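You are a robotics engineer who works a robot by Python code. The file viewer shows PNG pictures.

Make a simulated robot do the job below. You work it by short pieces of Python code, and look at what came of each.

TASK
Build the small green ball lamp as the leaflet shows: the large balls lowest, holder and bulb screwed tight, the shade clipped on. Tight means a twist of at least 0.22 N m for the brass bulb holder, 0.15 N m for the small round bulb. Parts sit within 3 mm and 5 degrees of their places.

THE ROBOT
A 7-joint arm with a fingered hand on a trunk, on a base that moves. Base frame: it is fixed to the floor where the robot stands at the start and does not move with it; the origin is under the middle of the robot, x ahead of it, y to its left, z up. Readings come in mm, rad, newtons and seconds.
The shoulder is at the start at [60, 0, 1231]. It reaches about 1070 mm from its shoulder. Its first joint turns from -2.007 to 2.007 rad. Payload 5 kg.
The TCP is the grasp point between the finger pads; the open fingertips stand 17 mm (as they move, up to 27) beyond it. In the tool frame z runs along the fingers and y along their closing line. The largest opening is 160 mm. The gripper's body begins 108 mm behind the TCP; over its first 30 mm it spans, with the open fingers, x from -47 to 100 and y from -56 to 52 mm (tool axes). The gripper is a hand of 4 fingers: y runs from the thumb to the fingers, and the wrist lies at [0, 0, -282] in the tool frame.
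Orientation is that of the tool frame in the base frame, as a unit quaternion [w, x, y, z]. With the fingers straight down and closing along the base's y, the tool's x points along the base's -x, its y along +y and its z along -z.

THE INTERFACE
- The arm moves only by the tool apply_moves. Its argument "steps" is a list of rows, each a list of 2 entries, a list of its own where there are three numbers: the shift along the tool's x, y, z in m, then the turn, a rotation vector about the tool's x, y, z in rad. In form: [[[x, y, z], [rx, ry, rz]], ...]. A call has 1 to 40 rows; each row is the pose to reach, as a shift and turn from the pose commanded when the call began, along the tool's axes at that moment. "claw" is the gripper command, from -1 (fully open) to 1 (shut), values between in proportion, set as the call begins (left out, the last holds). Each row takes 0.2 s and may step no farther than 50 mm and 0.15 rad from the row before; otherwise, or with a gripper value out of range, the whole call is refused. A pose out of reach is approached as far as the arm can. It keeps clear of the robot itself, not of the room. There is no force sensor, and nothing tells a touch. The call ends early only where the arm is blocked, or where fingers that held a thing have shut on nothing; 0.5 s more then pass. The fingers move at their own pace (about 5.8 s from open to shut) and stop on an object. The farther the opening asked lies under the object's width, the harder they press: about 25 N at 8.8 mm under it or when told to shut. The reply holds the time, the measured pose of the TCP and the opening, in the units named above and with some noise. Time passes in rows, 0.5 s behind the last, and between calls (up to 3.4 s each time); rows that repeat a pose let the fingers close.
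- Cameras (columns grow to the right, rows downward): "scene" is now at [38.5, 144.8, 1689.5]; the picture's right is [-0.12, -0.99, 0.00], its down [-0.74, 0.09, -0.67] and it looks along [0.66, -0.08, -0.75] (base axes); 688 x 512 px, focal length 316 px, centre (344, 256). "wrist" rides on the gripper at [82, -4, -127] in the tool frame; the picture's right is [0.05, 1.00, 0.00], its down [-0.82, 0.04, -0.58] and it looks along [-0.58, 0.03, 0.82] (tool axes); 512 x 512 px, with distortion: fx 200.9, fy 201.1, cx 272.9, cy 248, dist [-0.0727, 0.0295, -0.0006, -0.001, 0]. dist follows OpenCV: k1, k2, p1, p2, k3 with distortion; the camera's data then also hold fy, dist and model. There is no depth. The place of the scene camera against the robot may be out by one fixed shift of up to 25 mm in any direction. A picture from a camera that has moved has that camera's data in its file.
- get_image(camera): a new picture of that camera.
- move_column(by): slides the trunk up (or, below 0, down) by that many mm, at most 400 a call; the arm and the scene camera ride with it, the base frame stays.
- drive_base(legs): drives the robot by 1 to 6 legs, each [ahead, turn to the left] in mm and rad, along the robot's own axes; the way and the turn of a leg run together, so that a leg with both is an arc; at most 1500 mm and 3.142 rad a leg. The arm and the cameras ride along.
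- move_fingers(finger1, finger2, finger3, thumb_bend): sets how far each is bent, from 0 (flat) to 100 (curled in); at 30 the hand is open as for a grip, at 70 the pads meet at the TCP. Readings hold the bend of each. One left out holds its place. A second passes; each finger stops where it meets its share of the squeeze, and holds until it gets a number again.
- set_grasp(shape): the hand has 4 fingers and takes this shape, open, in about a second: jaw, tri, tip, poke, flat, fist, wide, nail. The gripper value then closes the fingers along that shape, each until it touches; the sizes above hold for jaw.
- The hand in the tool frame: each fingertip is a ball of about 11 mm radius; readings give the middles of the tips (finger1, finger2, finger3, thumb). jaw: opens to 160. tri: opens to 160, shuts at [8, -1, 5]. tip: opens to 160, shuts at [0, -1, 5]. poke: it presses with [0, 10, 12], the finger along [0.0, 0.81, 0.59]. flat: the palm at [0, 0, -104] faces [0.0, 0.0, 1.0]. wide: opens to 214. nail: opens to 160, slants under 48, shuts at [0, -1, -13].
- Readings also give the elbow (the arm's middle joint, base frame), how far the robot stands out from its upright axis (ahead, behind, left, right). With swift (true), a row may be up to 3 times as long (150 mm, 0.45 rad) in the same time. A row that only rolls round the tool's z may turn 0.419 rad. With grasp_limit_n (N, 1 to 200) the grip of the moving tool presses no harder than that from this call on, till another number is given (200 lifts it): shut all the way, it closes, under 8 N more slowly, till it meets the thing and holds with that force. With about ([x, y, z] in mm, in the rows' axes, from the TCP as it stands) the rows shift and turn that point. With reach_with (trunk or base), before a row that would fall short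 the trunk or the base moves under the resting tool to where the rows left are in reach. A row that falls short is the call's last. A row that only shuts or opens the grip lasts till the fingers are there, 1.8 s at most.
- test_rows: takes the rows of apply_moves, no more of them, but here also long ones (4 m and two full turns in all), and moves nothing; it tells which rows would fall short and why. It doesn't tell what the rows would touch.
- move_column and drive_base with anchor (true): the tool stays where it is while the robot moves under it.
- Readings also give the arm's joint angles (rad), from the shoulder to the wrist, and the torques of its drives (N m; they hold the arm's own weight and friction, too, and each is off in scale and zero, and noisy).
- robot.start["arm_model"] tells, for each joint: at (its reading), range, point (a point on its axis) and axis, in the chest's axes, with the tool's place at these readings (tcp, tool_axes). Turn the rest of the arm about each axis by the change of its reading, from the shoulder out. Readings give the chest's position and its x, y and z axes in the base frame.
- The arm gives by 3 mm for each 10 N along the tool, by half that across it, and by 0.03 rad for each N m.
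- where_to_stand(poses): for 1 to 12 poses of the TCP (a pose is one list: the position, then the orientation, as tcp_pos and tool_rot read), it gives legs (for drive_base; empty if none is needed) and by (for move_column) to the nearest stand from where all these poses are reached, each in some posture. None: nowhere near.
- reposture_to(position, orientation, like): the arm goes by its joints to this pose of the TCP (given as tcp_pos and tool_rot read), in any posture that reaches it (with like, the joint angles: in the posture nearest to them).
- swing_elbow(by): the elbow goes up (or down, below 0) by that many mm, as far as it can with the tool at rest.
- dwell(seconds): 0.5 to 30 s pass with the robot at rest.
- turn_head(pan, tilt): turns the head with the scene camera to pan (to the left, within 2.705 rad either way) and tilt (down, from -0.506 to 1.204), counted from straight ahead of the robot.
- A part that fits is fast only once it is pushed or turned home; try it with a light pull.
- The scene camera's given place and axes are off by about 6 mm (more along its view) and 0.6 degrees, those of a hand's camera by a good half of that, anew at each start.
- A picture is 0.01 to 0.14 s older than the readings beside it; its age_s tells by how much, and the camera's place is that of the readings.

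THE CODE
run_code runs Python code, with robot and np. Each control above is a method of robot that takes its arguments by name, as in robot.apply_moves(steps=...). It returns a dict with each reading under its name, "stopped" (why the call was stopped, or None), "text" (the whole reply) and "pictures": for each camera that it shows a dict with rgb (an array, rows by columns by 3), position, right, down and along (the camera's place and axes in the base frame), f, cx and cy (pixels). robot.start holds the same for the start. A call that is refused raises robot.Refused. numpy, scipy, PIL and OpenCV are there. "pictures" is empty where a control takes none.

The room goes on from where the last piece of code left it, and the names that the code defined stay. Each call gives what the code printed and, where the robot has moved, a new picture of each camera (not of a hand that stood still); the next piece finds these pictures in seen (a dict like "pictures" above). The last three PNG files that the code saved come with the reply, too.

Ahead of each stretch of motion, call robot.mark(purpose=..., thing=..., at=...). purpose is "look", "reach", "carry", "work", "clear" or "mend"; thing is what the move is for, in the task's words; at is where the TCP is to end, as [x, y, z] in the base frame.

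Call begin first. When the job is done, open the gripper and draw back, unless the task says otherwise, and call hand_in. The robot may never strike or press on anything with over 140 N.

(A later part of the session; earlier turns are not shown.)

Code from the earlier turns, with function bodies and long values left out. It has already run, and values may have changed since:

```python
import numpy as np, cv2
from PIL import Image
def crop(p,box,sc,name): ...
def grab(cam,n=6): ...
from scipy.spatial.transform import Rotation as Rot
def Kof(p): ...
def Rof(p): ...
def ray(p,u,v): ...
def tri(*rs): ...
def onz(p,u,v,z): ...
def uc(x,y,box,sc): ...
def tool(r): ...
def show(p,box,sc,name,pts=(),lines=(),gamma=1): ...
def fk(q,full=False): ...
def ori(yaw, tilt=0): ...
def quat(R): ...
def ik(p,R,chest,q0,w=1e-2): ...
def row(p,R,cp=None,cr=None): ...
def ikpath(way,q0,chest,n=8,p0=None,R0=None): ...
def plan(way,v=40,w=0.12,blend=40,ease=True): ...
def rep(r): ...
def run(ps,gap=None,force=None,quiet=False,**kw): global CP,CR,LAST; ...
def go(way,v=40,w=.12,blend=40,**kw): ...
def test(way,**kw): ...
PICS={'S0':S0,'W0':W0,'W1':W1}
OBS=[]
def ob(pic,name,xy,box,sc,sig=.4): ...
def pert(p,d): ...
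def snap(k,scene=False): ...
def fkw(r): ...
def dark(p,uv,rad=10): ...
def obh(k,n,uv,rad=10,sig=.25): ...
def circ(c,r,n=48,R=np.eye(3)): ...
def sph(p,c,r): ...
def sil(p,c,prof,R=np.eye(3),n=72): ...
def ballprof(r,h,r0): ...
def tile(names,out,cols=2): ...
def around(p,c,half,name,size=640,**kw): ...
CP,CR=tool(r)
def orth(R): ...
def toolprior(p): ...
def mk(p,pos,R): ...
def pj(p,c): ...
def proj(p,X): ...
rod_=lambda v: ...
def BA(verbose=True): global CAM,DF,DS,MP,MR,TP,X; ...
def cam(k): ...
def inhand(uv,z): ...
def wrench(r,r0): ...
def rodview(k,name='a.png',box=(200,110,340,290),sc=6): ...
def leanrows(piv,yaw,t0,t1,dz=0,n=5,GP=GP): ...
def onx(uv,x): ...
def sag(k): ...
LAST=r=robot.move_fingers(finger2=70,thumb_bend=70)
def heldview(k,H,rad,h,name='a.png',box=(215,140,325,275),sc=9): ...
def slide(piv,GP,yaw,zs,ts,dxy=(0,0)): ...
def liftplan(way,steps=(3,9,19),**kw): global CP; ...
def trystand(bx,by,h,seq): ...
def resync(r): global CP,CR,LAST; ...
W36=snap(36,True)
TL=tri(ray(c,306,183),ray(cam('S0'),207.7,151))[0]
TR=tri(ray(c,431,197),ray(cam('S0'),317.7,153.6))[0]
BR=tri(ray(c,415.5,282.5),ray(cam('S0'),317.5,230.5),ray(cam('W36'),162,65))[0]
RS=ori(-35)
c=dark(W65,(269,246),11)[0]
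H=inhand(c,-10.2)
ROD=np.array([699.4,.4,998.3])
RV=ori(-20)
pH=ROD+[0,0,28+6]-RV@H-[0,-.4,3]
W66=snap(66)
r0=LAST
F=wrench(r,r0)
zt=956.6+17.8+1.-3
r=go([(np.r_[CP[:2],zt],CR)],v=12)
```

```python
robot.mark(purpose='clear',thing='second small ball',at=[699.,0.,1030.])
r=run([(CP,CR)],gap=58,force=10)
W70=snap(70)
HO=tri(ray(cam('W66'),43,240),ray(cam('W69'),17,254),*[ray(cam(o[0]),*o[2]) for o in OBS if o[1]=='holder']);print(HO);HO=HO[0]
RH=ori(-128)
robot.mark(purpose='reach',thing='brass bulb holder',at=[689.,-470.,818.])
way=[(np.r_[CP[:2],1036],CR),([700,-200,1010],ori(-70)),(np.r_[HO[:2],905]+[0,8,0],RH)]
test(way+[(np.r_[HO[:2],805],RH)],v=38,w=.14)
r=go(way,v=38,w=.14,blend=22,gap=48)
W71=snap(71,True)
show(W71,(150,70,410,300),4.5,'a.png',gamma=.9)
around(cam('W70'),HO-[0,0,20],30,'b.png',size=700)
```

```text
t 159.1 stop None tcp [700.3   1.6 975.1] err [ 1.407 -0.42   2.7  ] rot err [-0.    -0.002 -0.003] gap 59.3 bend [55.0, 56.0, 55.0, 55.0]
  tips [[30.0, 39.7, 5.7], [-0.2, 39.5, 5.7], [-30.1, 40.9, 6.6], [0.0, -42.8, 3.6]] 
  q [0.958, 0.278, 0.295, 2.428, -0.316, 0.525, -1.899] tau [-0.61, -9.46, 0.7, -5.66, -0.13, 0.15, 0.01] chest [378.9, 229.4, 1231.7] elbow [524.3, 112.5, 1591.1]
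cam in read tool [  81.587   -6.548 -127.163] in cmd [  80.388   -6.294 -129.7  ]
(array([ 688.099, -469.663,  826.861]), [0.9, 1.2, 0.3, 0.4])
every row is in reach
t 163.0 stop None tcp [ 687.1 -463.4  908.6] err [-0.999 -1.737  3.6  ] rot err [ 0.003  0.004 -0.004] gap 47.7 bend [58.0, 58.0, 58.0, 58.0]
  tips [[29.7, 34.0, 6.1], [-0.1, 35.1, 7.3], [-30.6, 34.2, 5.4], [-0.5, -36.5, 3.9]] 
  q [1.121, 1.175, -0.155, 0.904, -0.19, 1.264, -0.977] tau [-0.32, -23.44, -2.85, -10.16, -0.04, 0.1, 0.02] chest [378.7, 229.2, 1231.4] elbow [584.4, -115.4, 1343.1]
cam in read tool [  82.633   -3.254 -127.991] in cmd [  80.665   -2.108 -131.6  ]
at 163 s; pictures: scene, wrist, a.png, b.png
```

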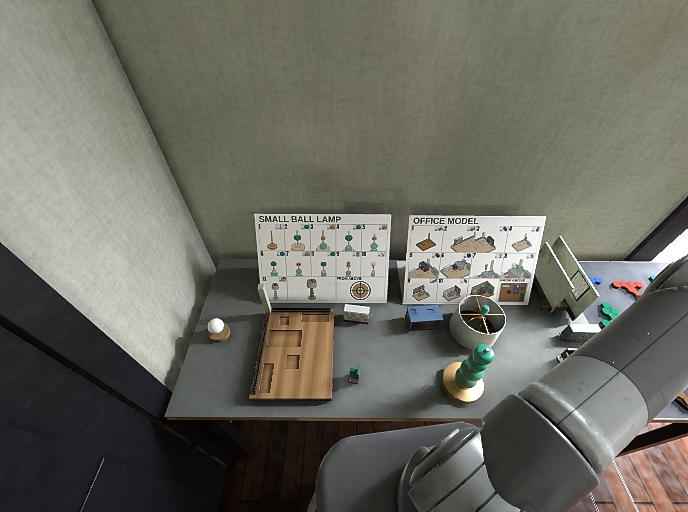

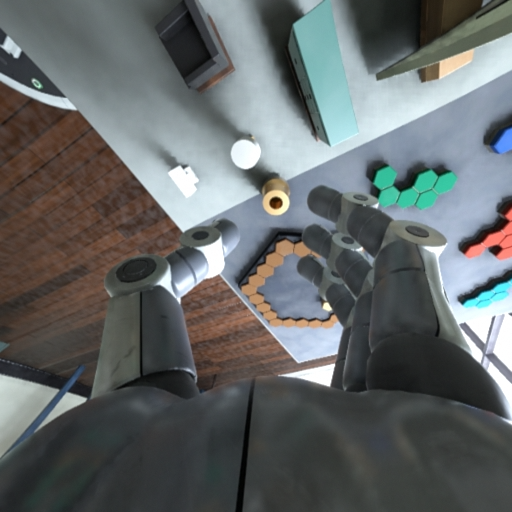

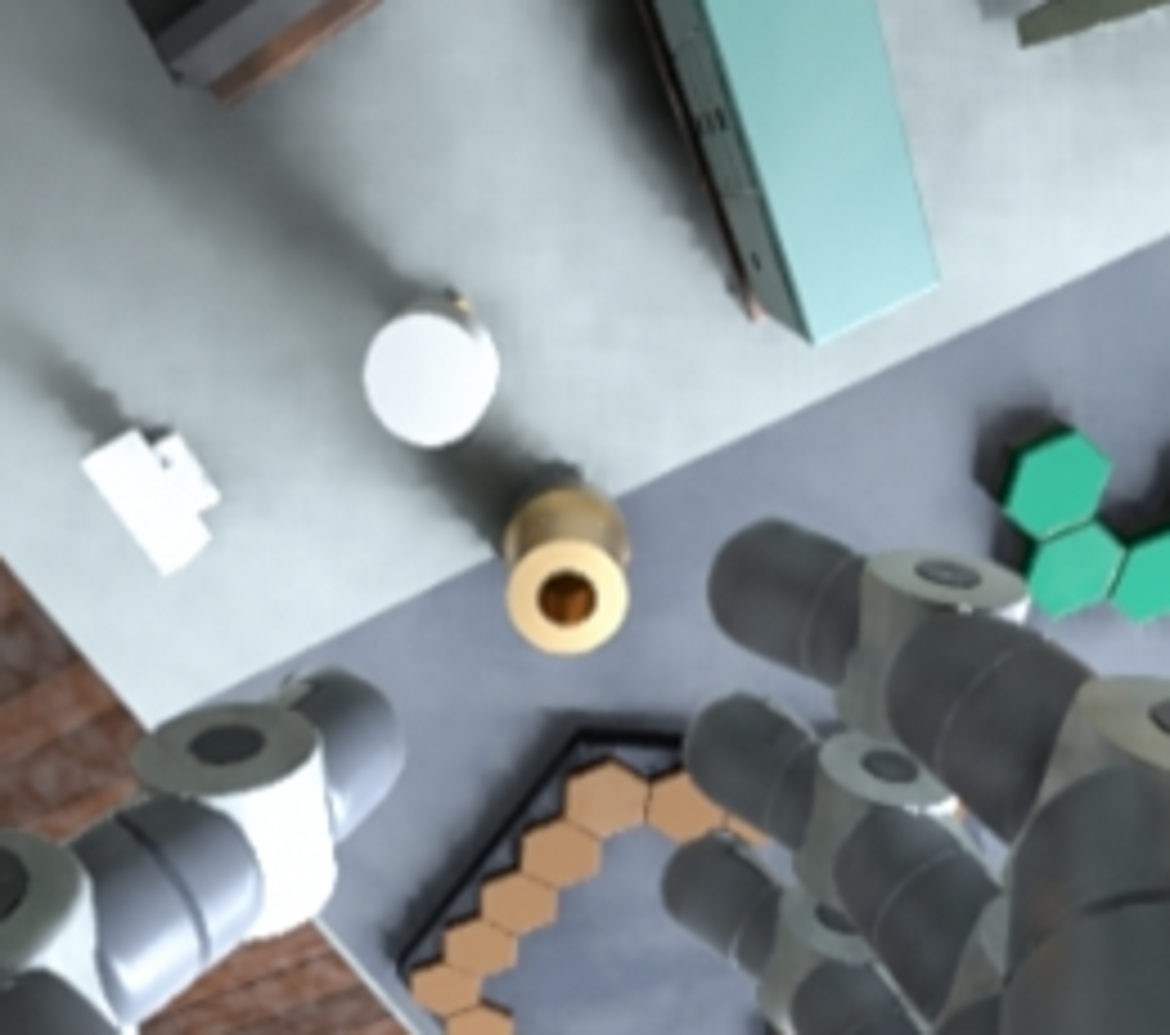

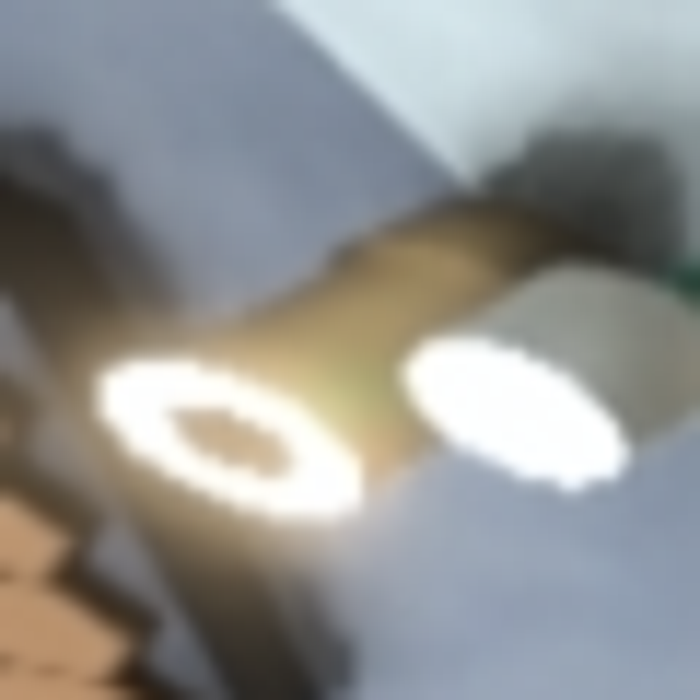

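```python
c=cam('W71');b=(150,70)
obh('W71','holder',(275.5,202.5),9)
u,v=proj(cam('W70'),HO-[0,0,20])[0].round().astype(int);ob('W70','holder',(231,442),(u-30,v-30),700/60)
HO,res=tri(*[ray(cam(o[0]),*o[2]) for o in OBS if o[1]=='holder']);print(HO,res)
HO=onz(c,*OBS[-2][2],HO[2]);print(HO)
for n,a,z in [('hL',(508,597),HO[2]),('hR',(628,597),HO[2]),('lowL',(504,548),798),('lowR',(630,548),798),('bot',(567,486),781),('mini c',(430,378),836),('mini edge',(470,430),836),('cab',(812,345),841),('cab2',(938,288),841),('frame',(580,730),792)]:
    P_=onz(c,*uc(*a,b,4.5),z);print(n,P_,(RH.T@(P_-HO))[:2])
ns=[]
for k,hf in(('W71',30),('W69',30),('W59',30),('S54',18)):
    around(cam(k),HO-[0,0,20],hf,'t%s.jpg'%k,lines=[circ(HO,15),circ(np.r_[HO[:2],781],17.5),circ(np.r_[HO[:2],799],17.5)],gamma=1.3);ns.append('t%s.jpg'%k)
tile(ns,'a.png')
u,v=np.meshgrid(np.linspace(.6,1,1200),np.linspace(.37,.68,750))
Pp=TL+u.reshape(-1,1)*(TR-TL)+v.reshape(-1,1)*(BR-TR)
uv=proj(cam('W36'),Pp).reshape(750,1200,2).astype(np.float32)
Image.fromarray(np.clip(cv2.remap(W36['rgb'].astype(np.float32),uv[...,0],uv[...,1],cv2.INTER_CUBIC)*1.3,0,255).astype(np.uint8)).save('b.png')
```

```text
W71 holder [275.395 202.403] [12.109 13.157]
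[ 689.186 -470.402  825.899] [0.2, 0.1, 0.4, 0.5]
[ 688.813 -470.698  825.899]
hL [ 677.188 -462.146  825.899] [ -0.418 -14.426]
hR [ 701.37  -479.186  825.899] [ 1.042 15.12 ]
lowL [ 676.74  -458.686  798.   ] [  2.032 -16.91 ]
lowR [ 704.614 -478.336  798.   ] [ 3.709 17.153]
bot [ 697.531 -458.886  781.   ] [14.675 -0.402]
mini c [ 695.92  -411.356  836.   ] [ 51.137 -30.934]
mini edge [ 696.217 -424.314  836.   ] [ 41.109 -22.723]
cab [ 762.779 -449.695  841.   ] [62.089 45.355]
cab2 [ 787.596 -454.373  841.   ] [73.681 67.791]
frame [ 659.257 -520.624  792.   ] [-57.54    7.447]
at 163 s; pictures: a.png, b.png
```

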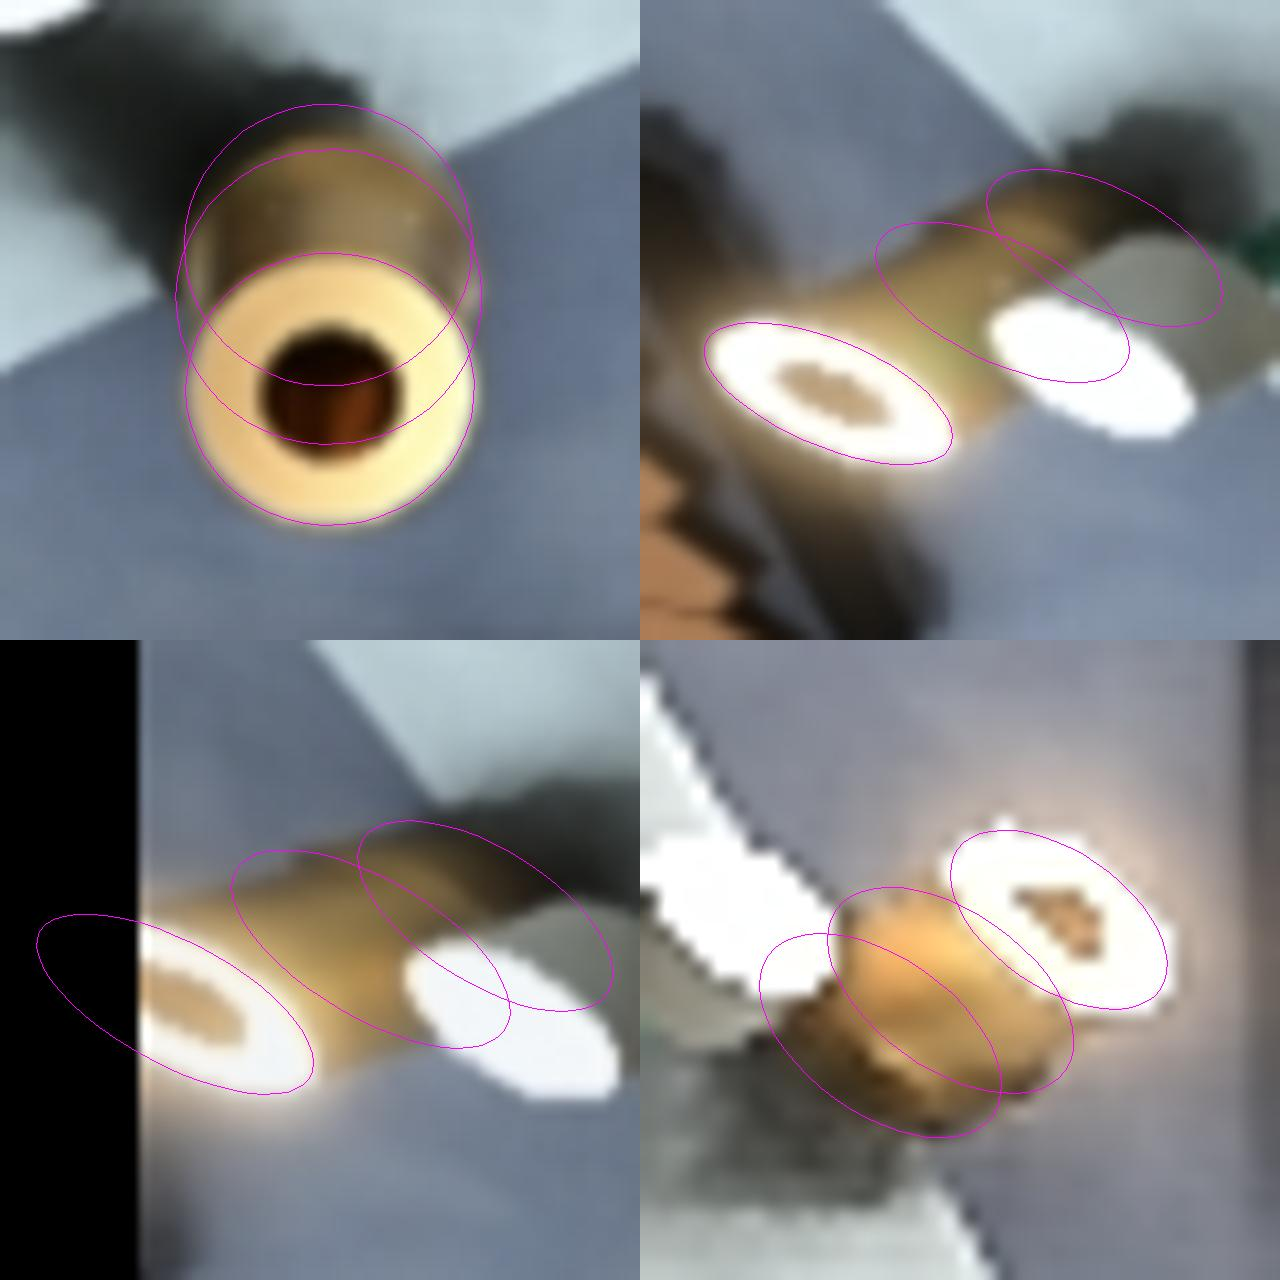

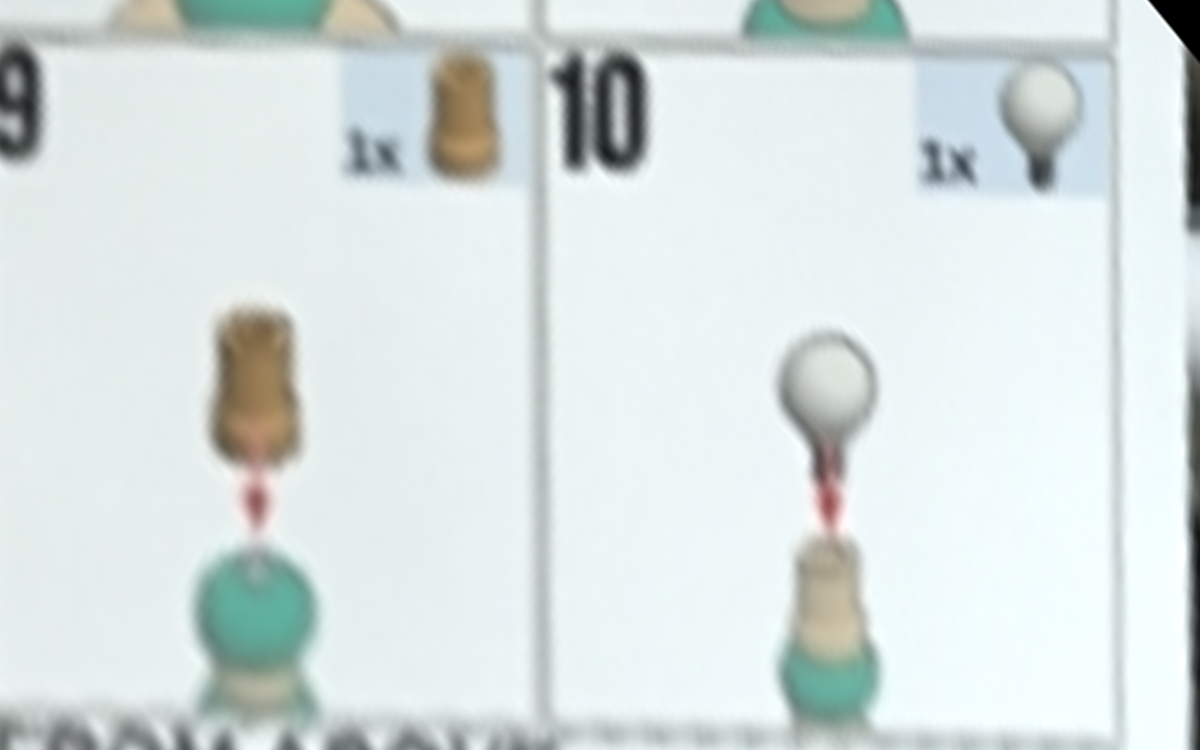

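```python
r0=LAST
tgt=np.r_[HO[:2],817]-RH@[0,-.5,0]-sag('W71')
r=go([(tgt+[0,0,50],RH),(tgt,RH)],v=20,gap=42,blend=25)
W72=snap(72)
c=dark(W72,(269,245),15)[0];zh=toolprior(W72)[0][2]-HO[2];h=inhand(c,zh);print(c,h)
if np.abs(h[:2]-[0,-.5]).max()>1.3:
    r=run([(CP+CR@[h[0],h[1]+.5,0],CR)]);W72=snap(72)
    c=dark(W72,(269,245),15)[0];zh=toolprior(W72)[0][2]-HO[2];h=inhand(c,zh);print(c,h)
r=run([(CP,CR)],gap=18,force=8)
W73=snap(73)
c=dark(W73,(269,245),15)[0];zh=toolprior(W73)[0][2]-HO[2];print(c,inhand(c,zh))
robot.mark(purpose='carry',thing='brass bulb holder',at=[699.,0.,1028.])
r=run([(CP+[0,0,z],CR) for z in (1,4,10,18)])
W74=snap(74);c=dark(W74,(269,245),15)[0];print(c,inhand(c,zh))
for k in('W72','W73','W74'): show(PICS[k],(230,190,310,275),8,'t%s.jpg'%k,gamma=.8)
tile(['tW72.jpg','tW73.jpg','tW74.jpg'],'a.png',3)
```

```text
t 164.7 stop None tcp [ 690.3 -470.9  817.1] err [ 0.947 -1.639  4.167] rot err [ 0.001  0.003 -0.003] gap 41.2 bend [59.0, 59.0, 60.0, 60.0]
  tips [[30.4, 31.7, 6.3], [0.1, 31.7, 7.2], [-29.5, 31.7, 6.1], [-0.4, -34.3, 4.0]] 
  q [1.136, 1.368, -0.143, 0.759, -0.168, 1.199, -0.948] tau [-0.4, -24.09, -1.88, -10.2, -0.04, -0.01, 0.05] chest [378.9, 229.2, 1231.4] elbow [585.8, -131.4, 1269.8]
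cam in read tool [  80.857   -3.291 -126.866] in cmd [  80.273   -0.983 -130.967]
[267.826 246.451] [-1.023 -1.003 -8.711]
t 165.7 stop None tcp [ 690.6 -470.3  816. ] err [ 1.247 -1.039  3.067] rot err [ 0.001  0.003 -0.003] gap 27.2 bend [65.0, 63.0, 65.0, 64.0]
  tips [[29.1, 21.6, 4.8], [0.1, 24.8, 6.1], [-30.2, 21.4, 4.9], [-0.1, -23.1, 3.0]] 
  q [1.136, 1.37, -0.143, 0.759, -0.168, 1.197, -0.948] tau [-0.73, -25.18, -2.18, -10.0, -0.06, 0.05, 0.01] chest [378.9, 229.2, 1231.4] elbow [585.8, -131.4, 1269.8]
cam in read tool [  80.79    -4.51  -126.863] in cmd [  80.867   -2.335 -129.867]
[274.812 248.141] [-1.422  4.049 -9.883]
t 166.9 stop None tcp [ 689.9 -470.3  833.7] err [ 0.547 -1.039  2.767] rot err [ 0.001  0.003 -0.003] gap 23.9 bend [66.0, 63.0, 66.0, 64.0]
  tips [[30.1, 20.7, 4.9], [0.6, 25.3, 7.3], [-29.4, 19.3, 4.1], [-0.3, -23.1, 4.6]] 
  q [1.133, 1.328, -0.145, 0.794, -0.169, 1.206, -0.953] tau [-0.35, -24.89, -2.66, -10.82, -0.13, 0.2, -0.02] chest [378.9, 229.0, 1231.4] elbow [584.1, -130.8, 1286.7]
cam in read tool [  81.828   -3.675 -127.566] in cmd [  81.472   -2.046 -130.267]
[274.489 247.288] [-0.688  3.777 -9.883]
at 167 s; pictures: scene, wrist, a.png
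```

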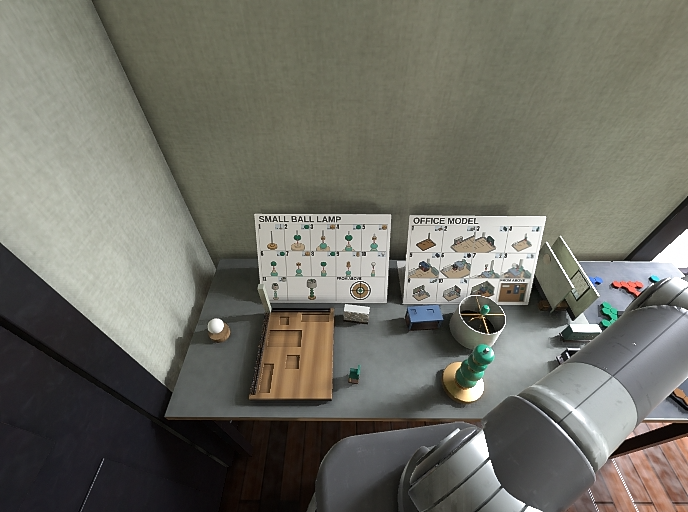

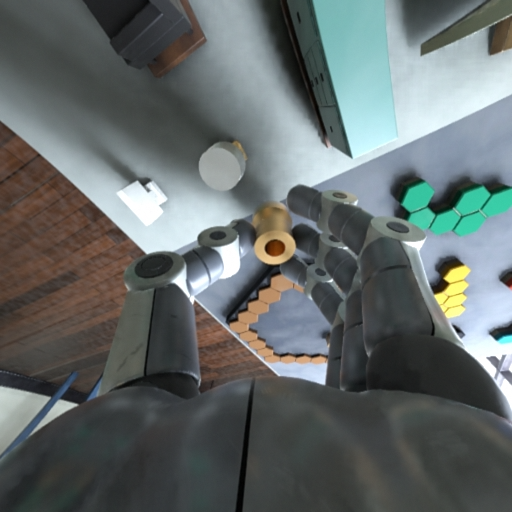

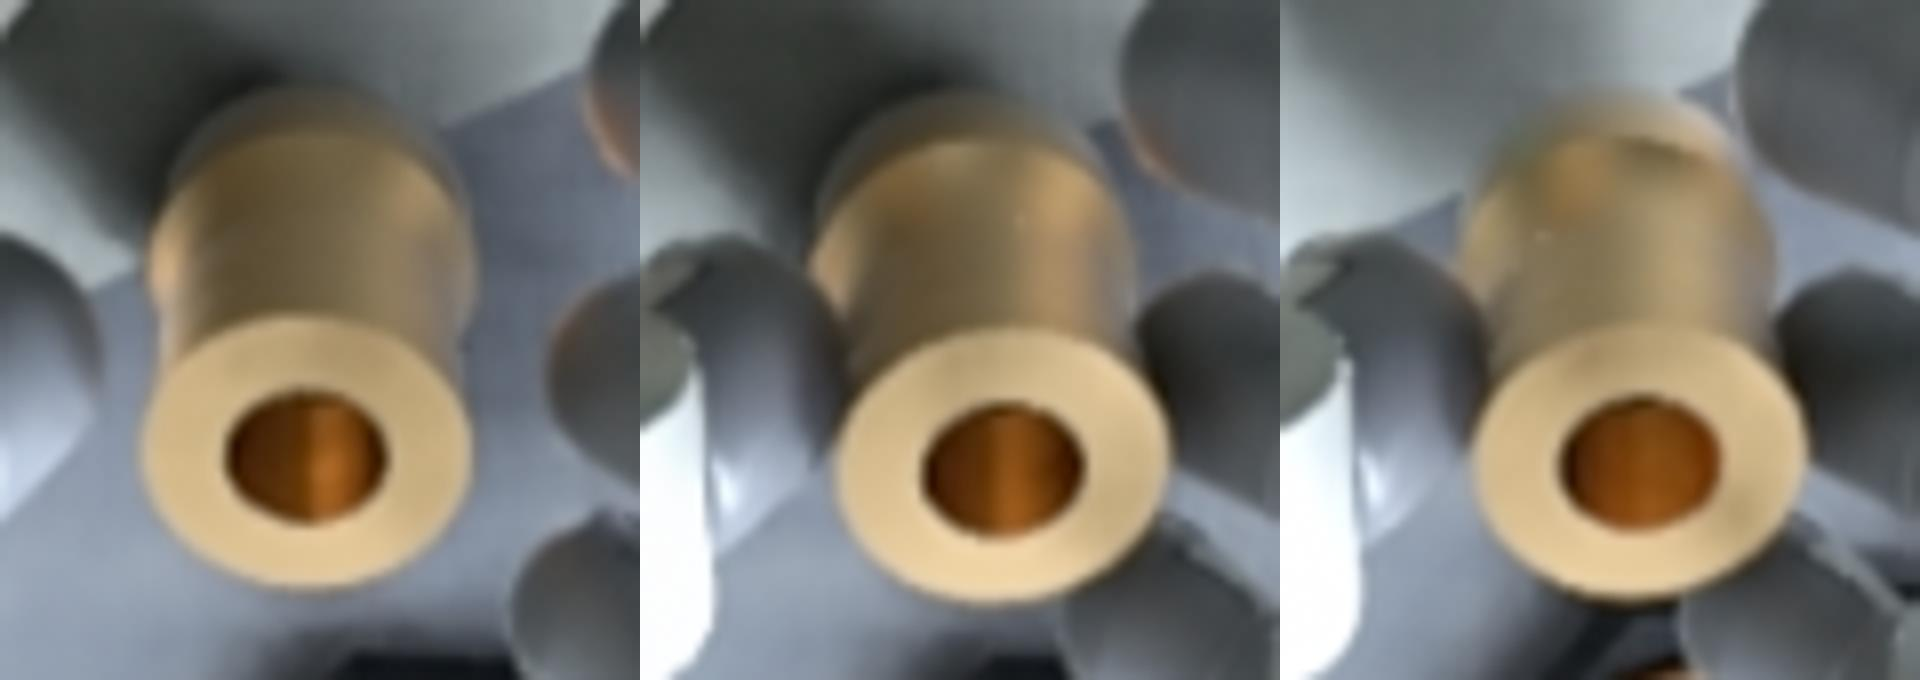

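```python
HT=np.array([-1.0,3.85,-9.9]);HB=np.array([-1.0,.45,35.])
def align(HT,HB):
    a=(HB-HT)/np.linalg.norm(HB-HT);v=np.cross(a,[0,0,1]);return Rot.from_rotvec(v*np.arcsin(np.linalg.norm(v))/max(np.linalg.norm(v),1e-9)).as_matrix()
Q=align(HT,HB);YAW=25;RV=ori(YAW)@Q
ROD=np.array([699.4,.4,998.2])
pH=ROD+[0,0,12]-RV@HB-[1,-.8,2]
way=[(CP+[0,5,70],RH),([705,-220,1025],ori(-45)),(pH+[0,-15,18],ori(YAW-3)@Q),(pH,RV)]
test(way,v=34,w=.13)
r=go(way,v=34,w=.13,blend=40)
W75=snap(75,True);print(sag('W75'))
def holdview(k,HT,HB,name='a.png',box=(225,160,315,275),sc=10):
    p,R,_=toolprior(PICS[k]);t=X['rodfoot'];Ra=R@align(HT,HB).T;T_=p+R@HT;B_=p+R@HB;c=cam(k)
    show(c,box,sc,name,pts=[ROD,T_,B_],lines=[circ(t-[0,0,12],55),sil(c,np.r_[ROD[:2],970.6],ballprof(24,28,13)),circ(T_,7.3,R=Ra),circ(T_,14.9,R=Ra),circ(T_+(B_-T_)*.69,17.3,R=Ra),circ(B_,16.8,R=Ra)],gamma=.8)
    print('top',T_,'bottom',B_,ROD)
holdview('W75',HT,HB);holdview('W72',np.array([-1,-1,-8.7]),np.array([-1,-1,36.3]),'b.png')
around(cam('S75'),ROD,35,'c.png',size=700)
```

```text
every row is in reach
t 172.4 stop None tcp [ 697.4   -0.2 1047.3] err [-1.4    1.824  4.234] rot err [ 0.001 -0.002 -0.005] gap 20.7 bend [67.0, 63.0, 67.0, 65.0]
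  tips [[30.2, 17.9, 4.7], [0.6, 25.3, 7.3], [-29.5, 18.0, 5.0], [-0.3, -23.1, 4.6]] 
  q [1.218, 0.145, 0.532, 2.34, -0.29, 0.866, -2.906] tau [-1.19, -7.89, 0.94, -8.21, -0.1, 0.29, 0.07] chest [378.8, 229.5, 1231.4] elbow [486.8, 145.2, 1607.9]
cam in read tool [  82.164   -5.24  -126.833] in cmd [  83.005   -2.272 -130.679]
[-0.989  1.359  4.086]
top [ 697.399    2.566 1057.312] bottom [ 697.51     2.542 1012.284] [699.4   0.4 998.2]
top [ 688.992 -471.736  825.892] bottom [ 688.861 -471.748  780.893] [699.4   0.4 998.2]
at 172 s; pictures: scene, wrist, a.png, b.png, c.png
```

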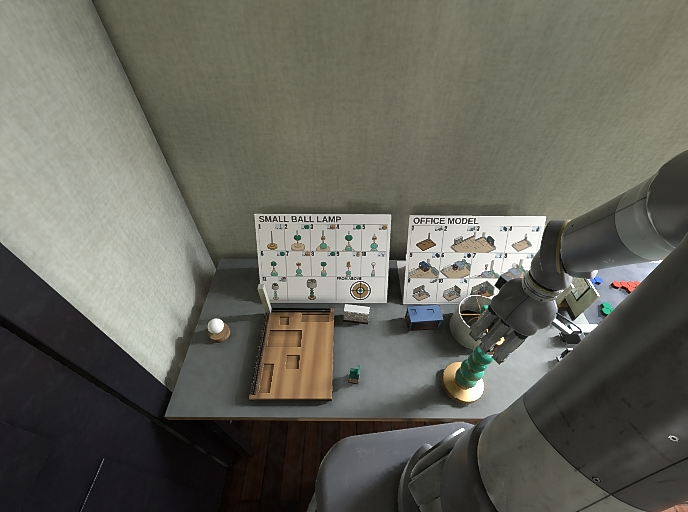

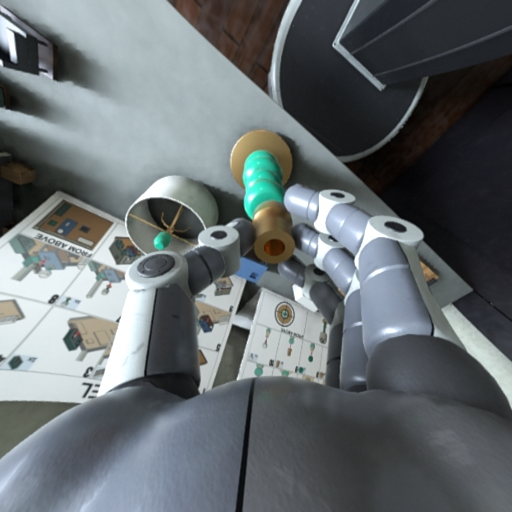

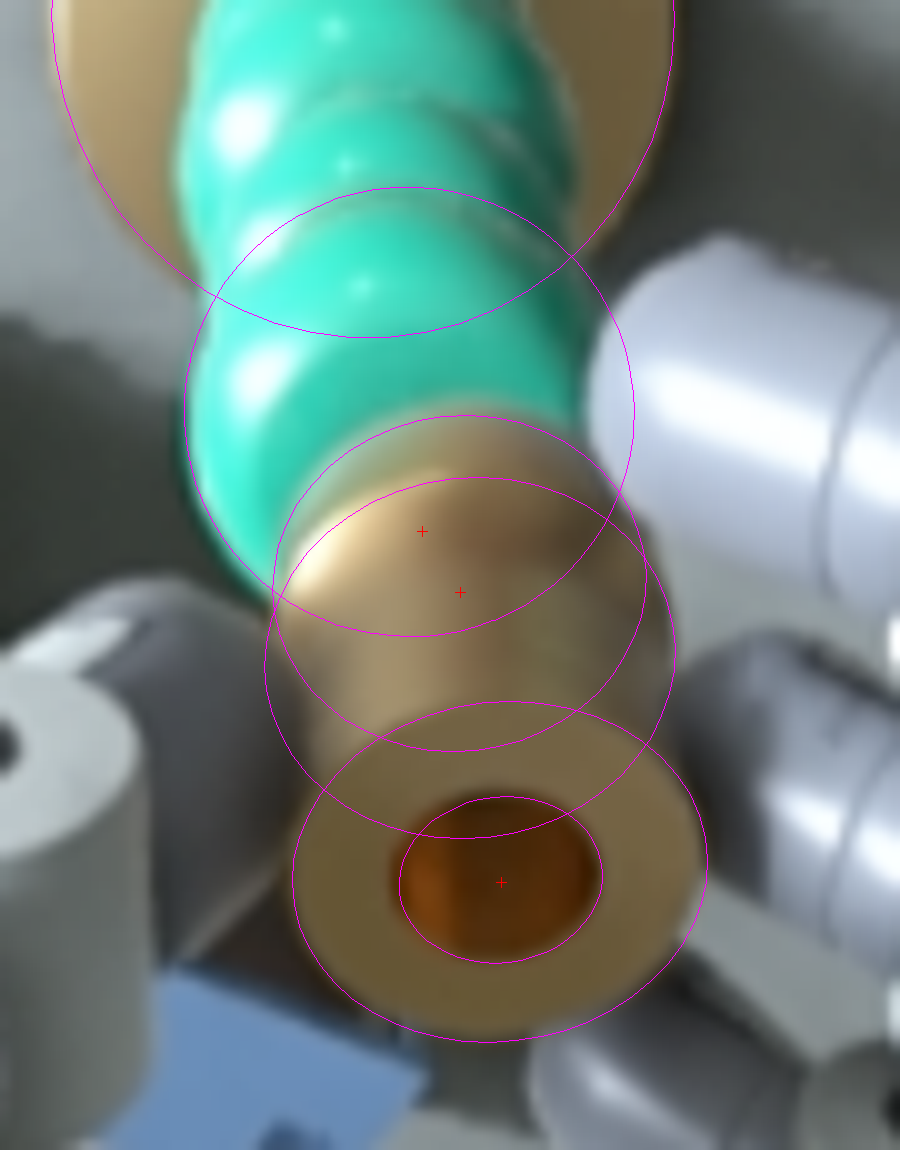

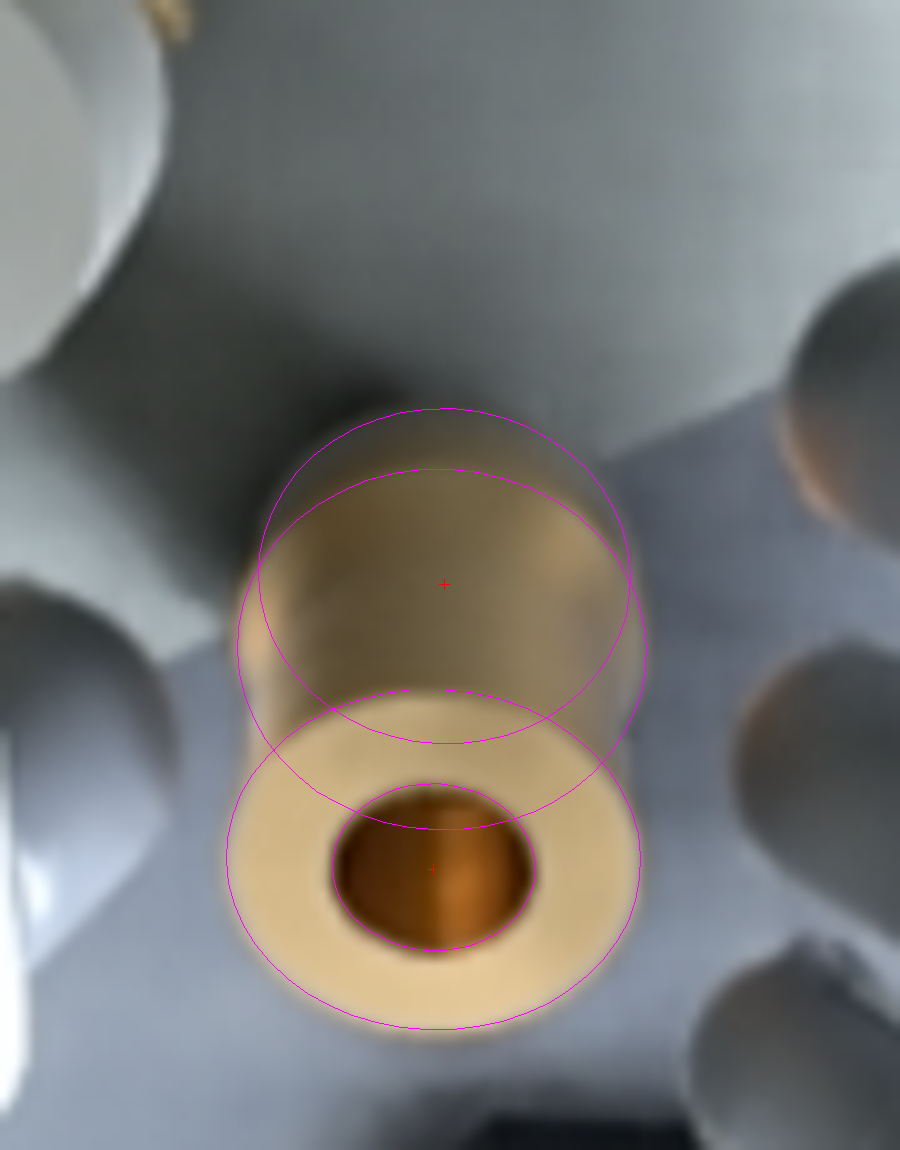

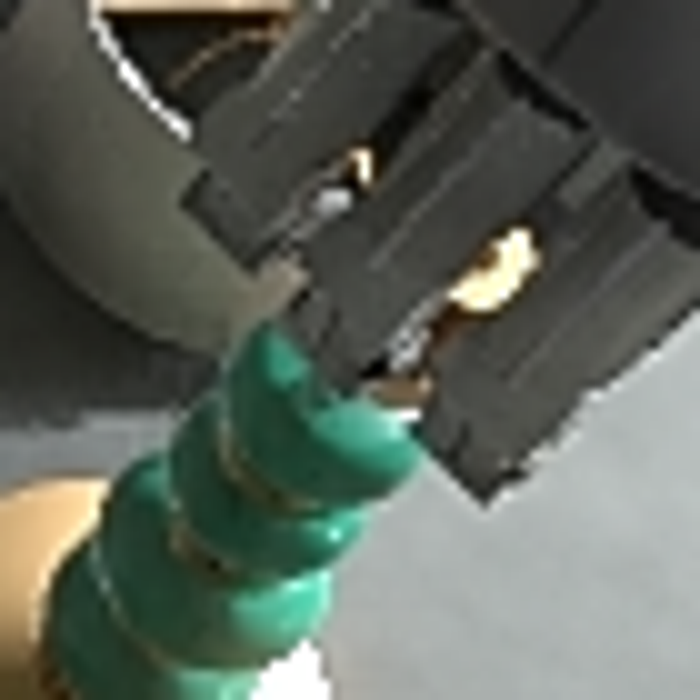

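```python
HT=np.array([-.3,3.35,-9.9]);HB=np.array([.55,.7,35.])
Q=align(HT,HB);RV=ori(YAW)@Q
CB=ROD+[.3,.1,3]-sag('W75')
r=go([(CB-RV@HB,RV)],v=6)
W76=snap(76);print(sag('W76'));holdview('W76',HT,HB)
```

```text
t 173.6 stop None tcp [ 700.9   -5.  1034.4] err [-0.855 -1.592  2.384] rot err [ 0.004  0.003 -0.001] gap 20.7 bend [67.0, 63.0, 67.0, 65.0]
  tips [[30.2, 17.9, 4.7], [0.6, 25.3, 7.3], [-29.5, 18.0, 5.0], [-0.3, -23.1, 4.6]] 
  q [1.22, 0.175, 0.525, 2.347, -0.283, 0.81, -2.894] tau [-0.29, -8.67, 0.96, -7.66, -0.03, 0.21, -0.04] chest [378.9, 229.3, 1231.4] elbow [487.7, 137.2, 1609.2]
cam in read tool [  81.379   -5.12  -128.383] in cmd [  82.696   -6.587 -130.885]
[-0.427 -1.692  3.146]
top [ 700.288   -2.591 1045.259] bottom [ 700.19    -2.407 1000.273] [699.4   0.4 998.2]
at 174 s; pictures: scene, wrist, a.png
```

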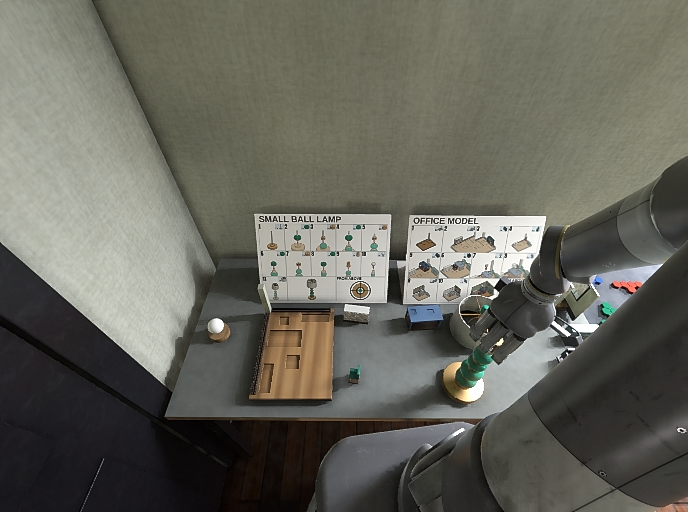

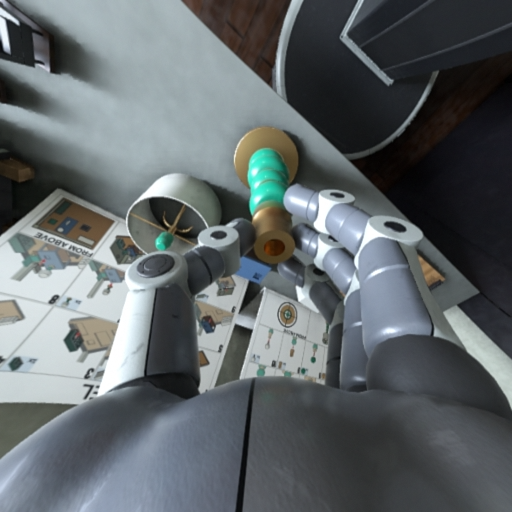

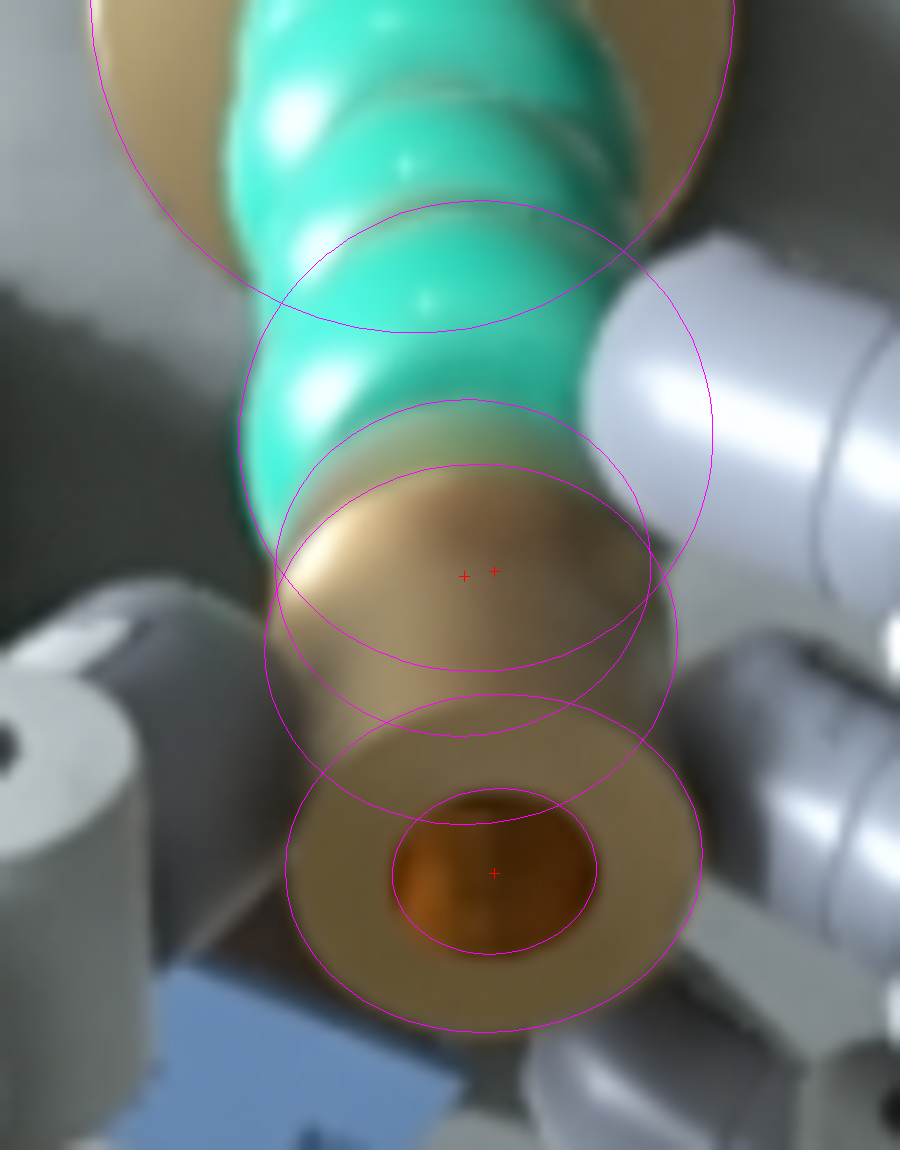

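```python
r0=LAST
CB=CB+[-.7,2.6,0]
r=run([(CB+[0,0,-z]-RV@HB,RV) for z in (0,1,2.5,4,5)]);CB=CB-[0,0,5]
W77=snap(77);print(sag('W77'),wrench(r,r0));holdview('W77',HT,HB)
```

```text
t 174.9 stop None tcp [ 702.4   -1.6 1028.8] err [ 1.345 -0.792  1.784] rot err [ 0.004  0.003 -0.001] gap 20.7 bend [67.0, 63.0, 67.0, 65.0]
  tips [[30.2, 17.9, 4.7], [0.6, 25.3, 7.3], [-29.5, 18.0, 5.0], [-0.3, -23.1, 4.6]] 
  q [1.21, 0.188, 0.524, 2.354, -0.286, 0.787, -2.869] tau [-1.06, -8.34, 0.87, -7.75, -0.09, 0.2, 0.04] chest [378.9, 229.4, 1231.4] elbow [489.9, 130.8, 1603.6]
cam in read tool [  82.672   -4.613 -127.072] in cmd [  81.669   -6.313 -128.946]
[ 1.356 -1.028  2.002] [-0.109  0.066  0.474]
top [ 701.366    0.675 1039.114] bottom [701.298   0.853 994.128] [699.4   0.4 998.2]
at 175 s; pictures: scene, wrist, a.png
```

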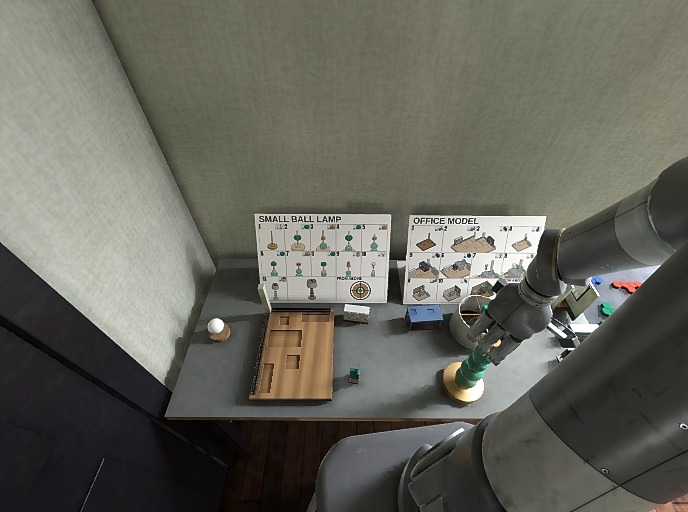

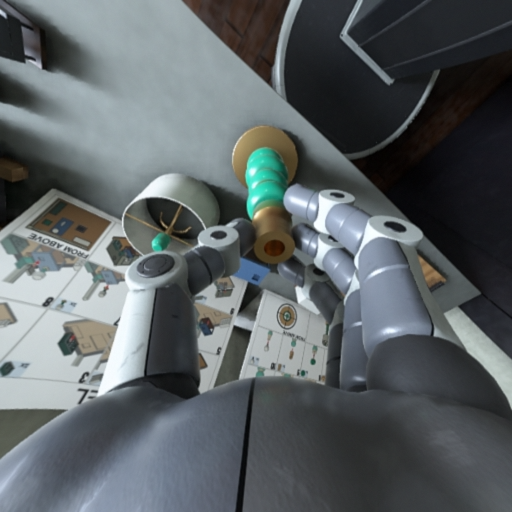

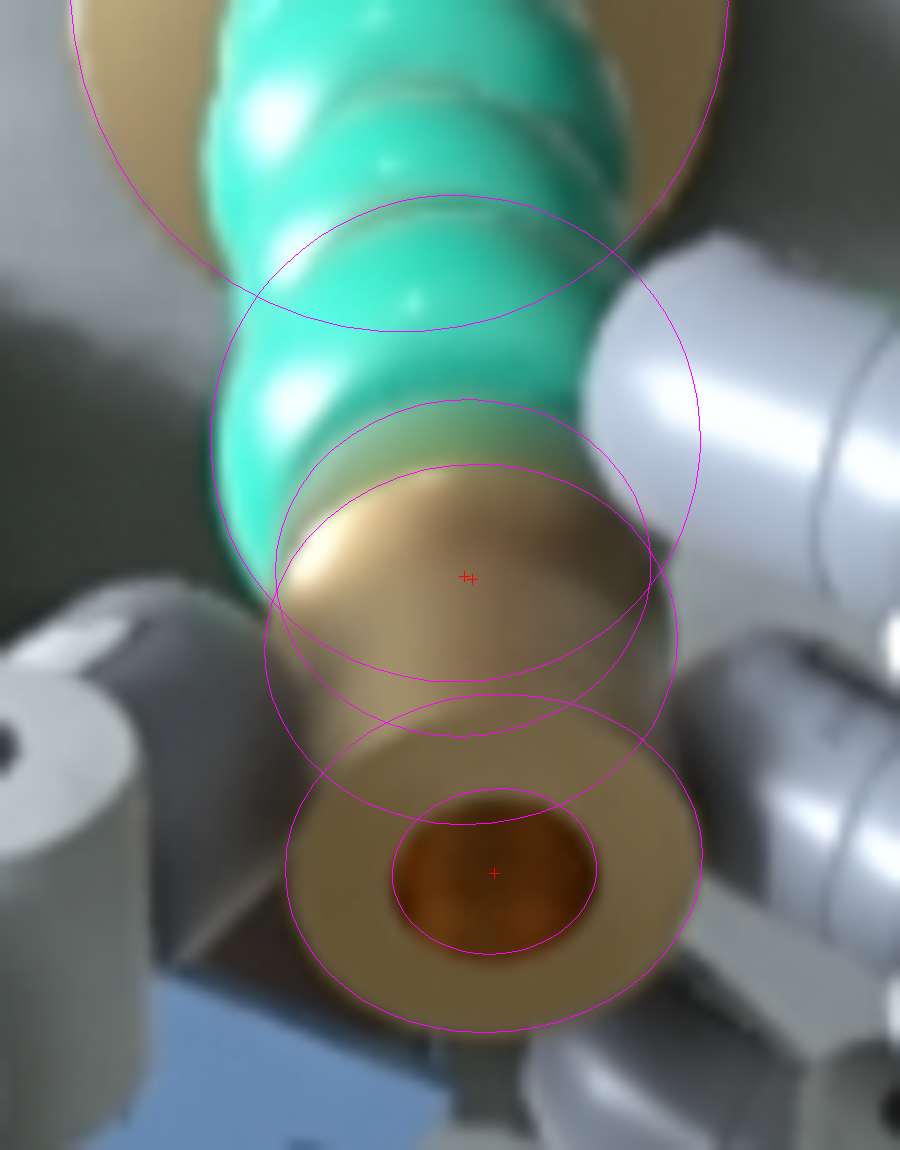

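```python
TAU0=np.mean([W76['r']['joint torques'],W77['r']['joint torques']],0);r0={'joint torques':TAU0}
CB=CB+[-.8,-.3,0]
r=run([(CB+[0,0,-z]-RV@HB,RV) for z in (1,2,3)]);CB=CB-[0,0,3]
W78=snap(78);print(sag('W78'),wrench(r,r0));holdview('W78',HT,HB)
```

```text
t 175.9 stop None tcp [ 700.8   -1.7 1026.6] err [ 0.545 -0.592  2.584] rot err [ 0.004  0.003 -0.001] gap 20.7 bend [67.0, 63.0, 67.0, 65.0]
  tips [[30.2, 17.9, 4.7], [0.6, 25.3, 7.3], [-29.5, 18.0, 5.0], [-0.3, -23.1, 4.6]] 
  q [1.208, 0.194, 0.522, 2.356, -0.29, 0.778, -2.866] tau [-1.09, -8.48, 1.08, -7.49, -0.1, 0.2, 0.04] chest [378.8, 229.5, 1231.4] elbow [492.3, 132.6, 1606.4]
cam in read tool [  81.812   -4.156 -128.229] in cmd [  81.433   -5.297 -130.886]
[ 1.117 -0.709  3.038] [-0.006 -0.054  0.528]
top [ 700.331    0.699 1037.148] bottom [700.236   0.851 992.162] [699.4   0.4 998.2]
at 176 s; pictures: scene, wrist, a.png
```

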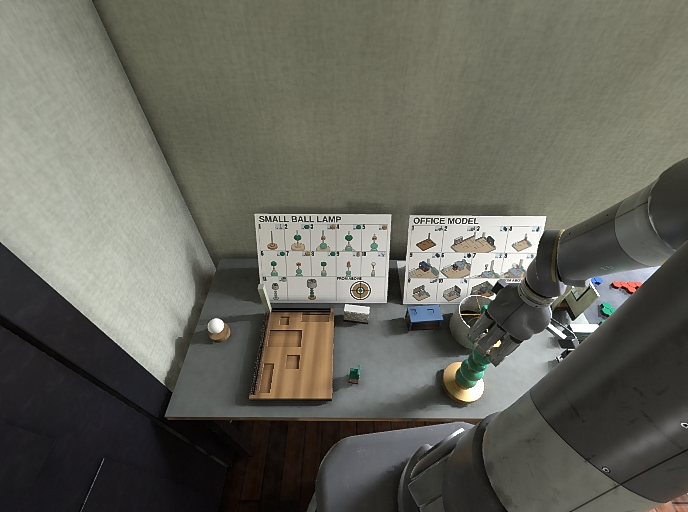

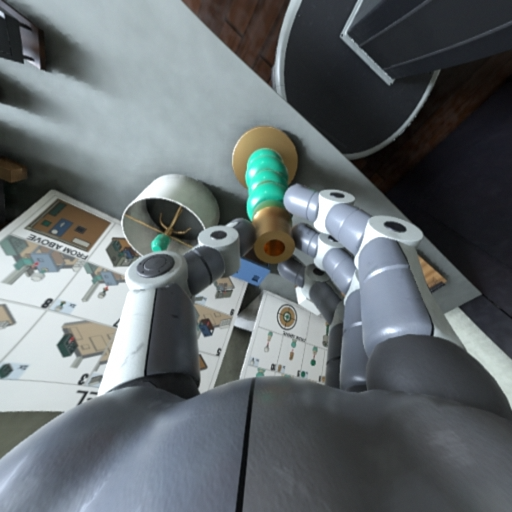

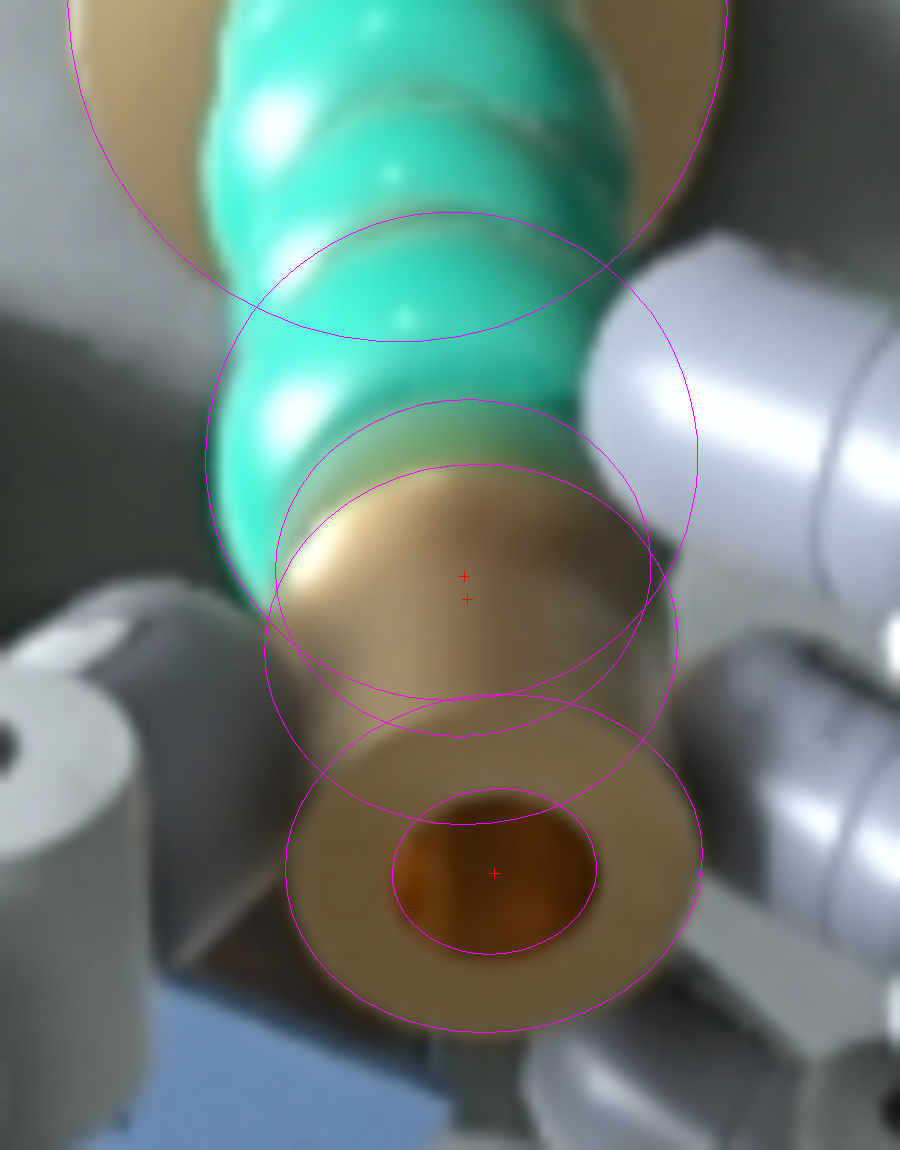

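```python
TAU0=np.mean([W78['r']['joint torques'],W77['r']['joint torques']],0);r0={'joint torques':TAU0}
r=run([(CB+[0,0,-z]-RV@HB,RV) for z in (1,2,3)]);CB=CB-[0,0,3]
W79=snap(79);print(sag('W79'),wrench(r,r0));holdview('W79',HT,HB)
```

```text
t 176.7 stop None tcp [ 700.4   -2.4 1024.9] err [ 0.145 -1.292  3.884] rot err [ 0.004  0.003 -0.001] gap 21.0 bend [67.0, 63.0, 67.0, 65.0]
  tips [[30.2, 17.9, 4.7], [0.6, 25.3, 7.3], [-29.5, 18.0, 5.0], [-0.3, -23.1, 4.6]] 
  q [1.206, 0.197, 0.518, 2.356, -0.291, 0.773, -2.861] tau [-0.69, -8.45, 1.56, -6.88, 0.0, -0.17, -0.02] chest [378.6, 229.6, 1231.5] elbow [492.3, 129.8, 1602.9]
cam in read tool [  81.33    -4.57  -127.145] in cmd [  81.586   -6.093 -131.136]
[ 0.937 -1.528  4.211] [-1.208  0.261  3.384]
top [ 700.15    -0.112 1035.32 ] bottom [700.066   0.007 990.334] [699.4   0.4 998.2]
at 177 s; pictures: scene, wrist, a.png
```

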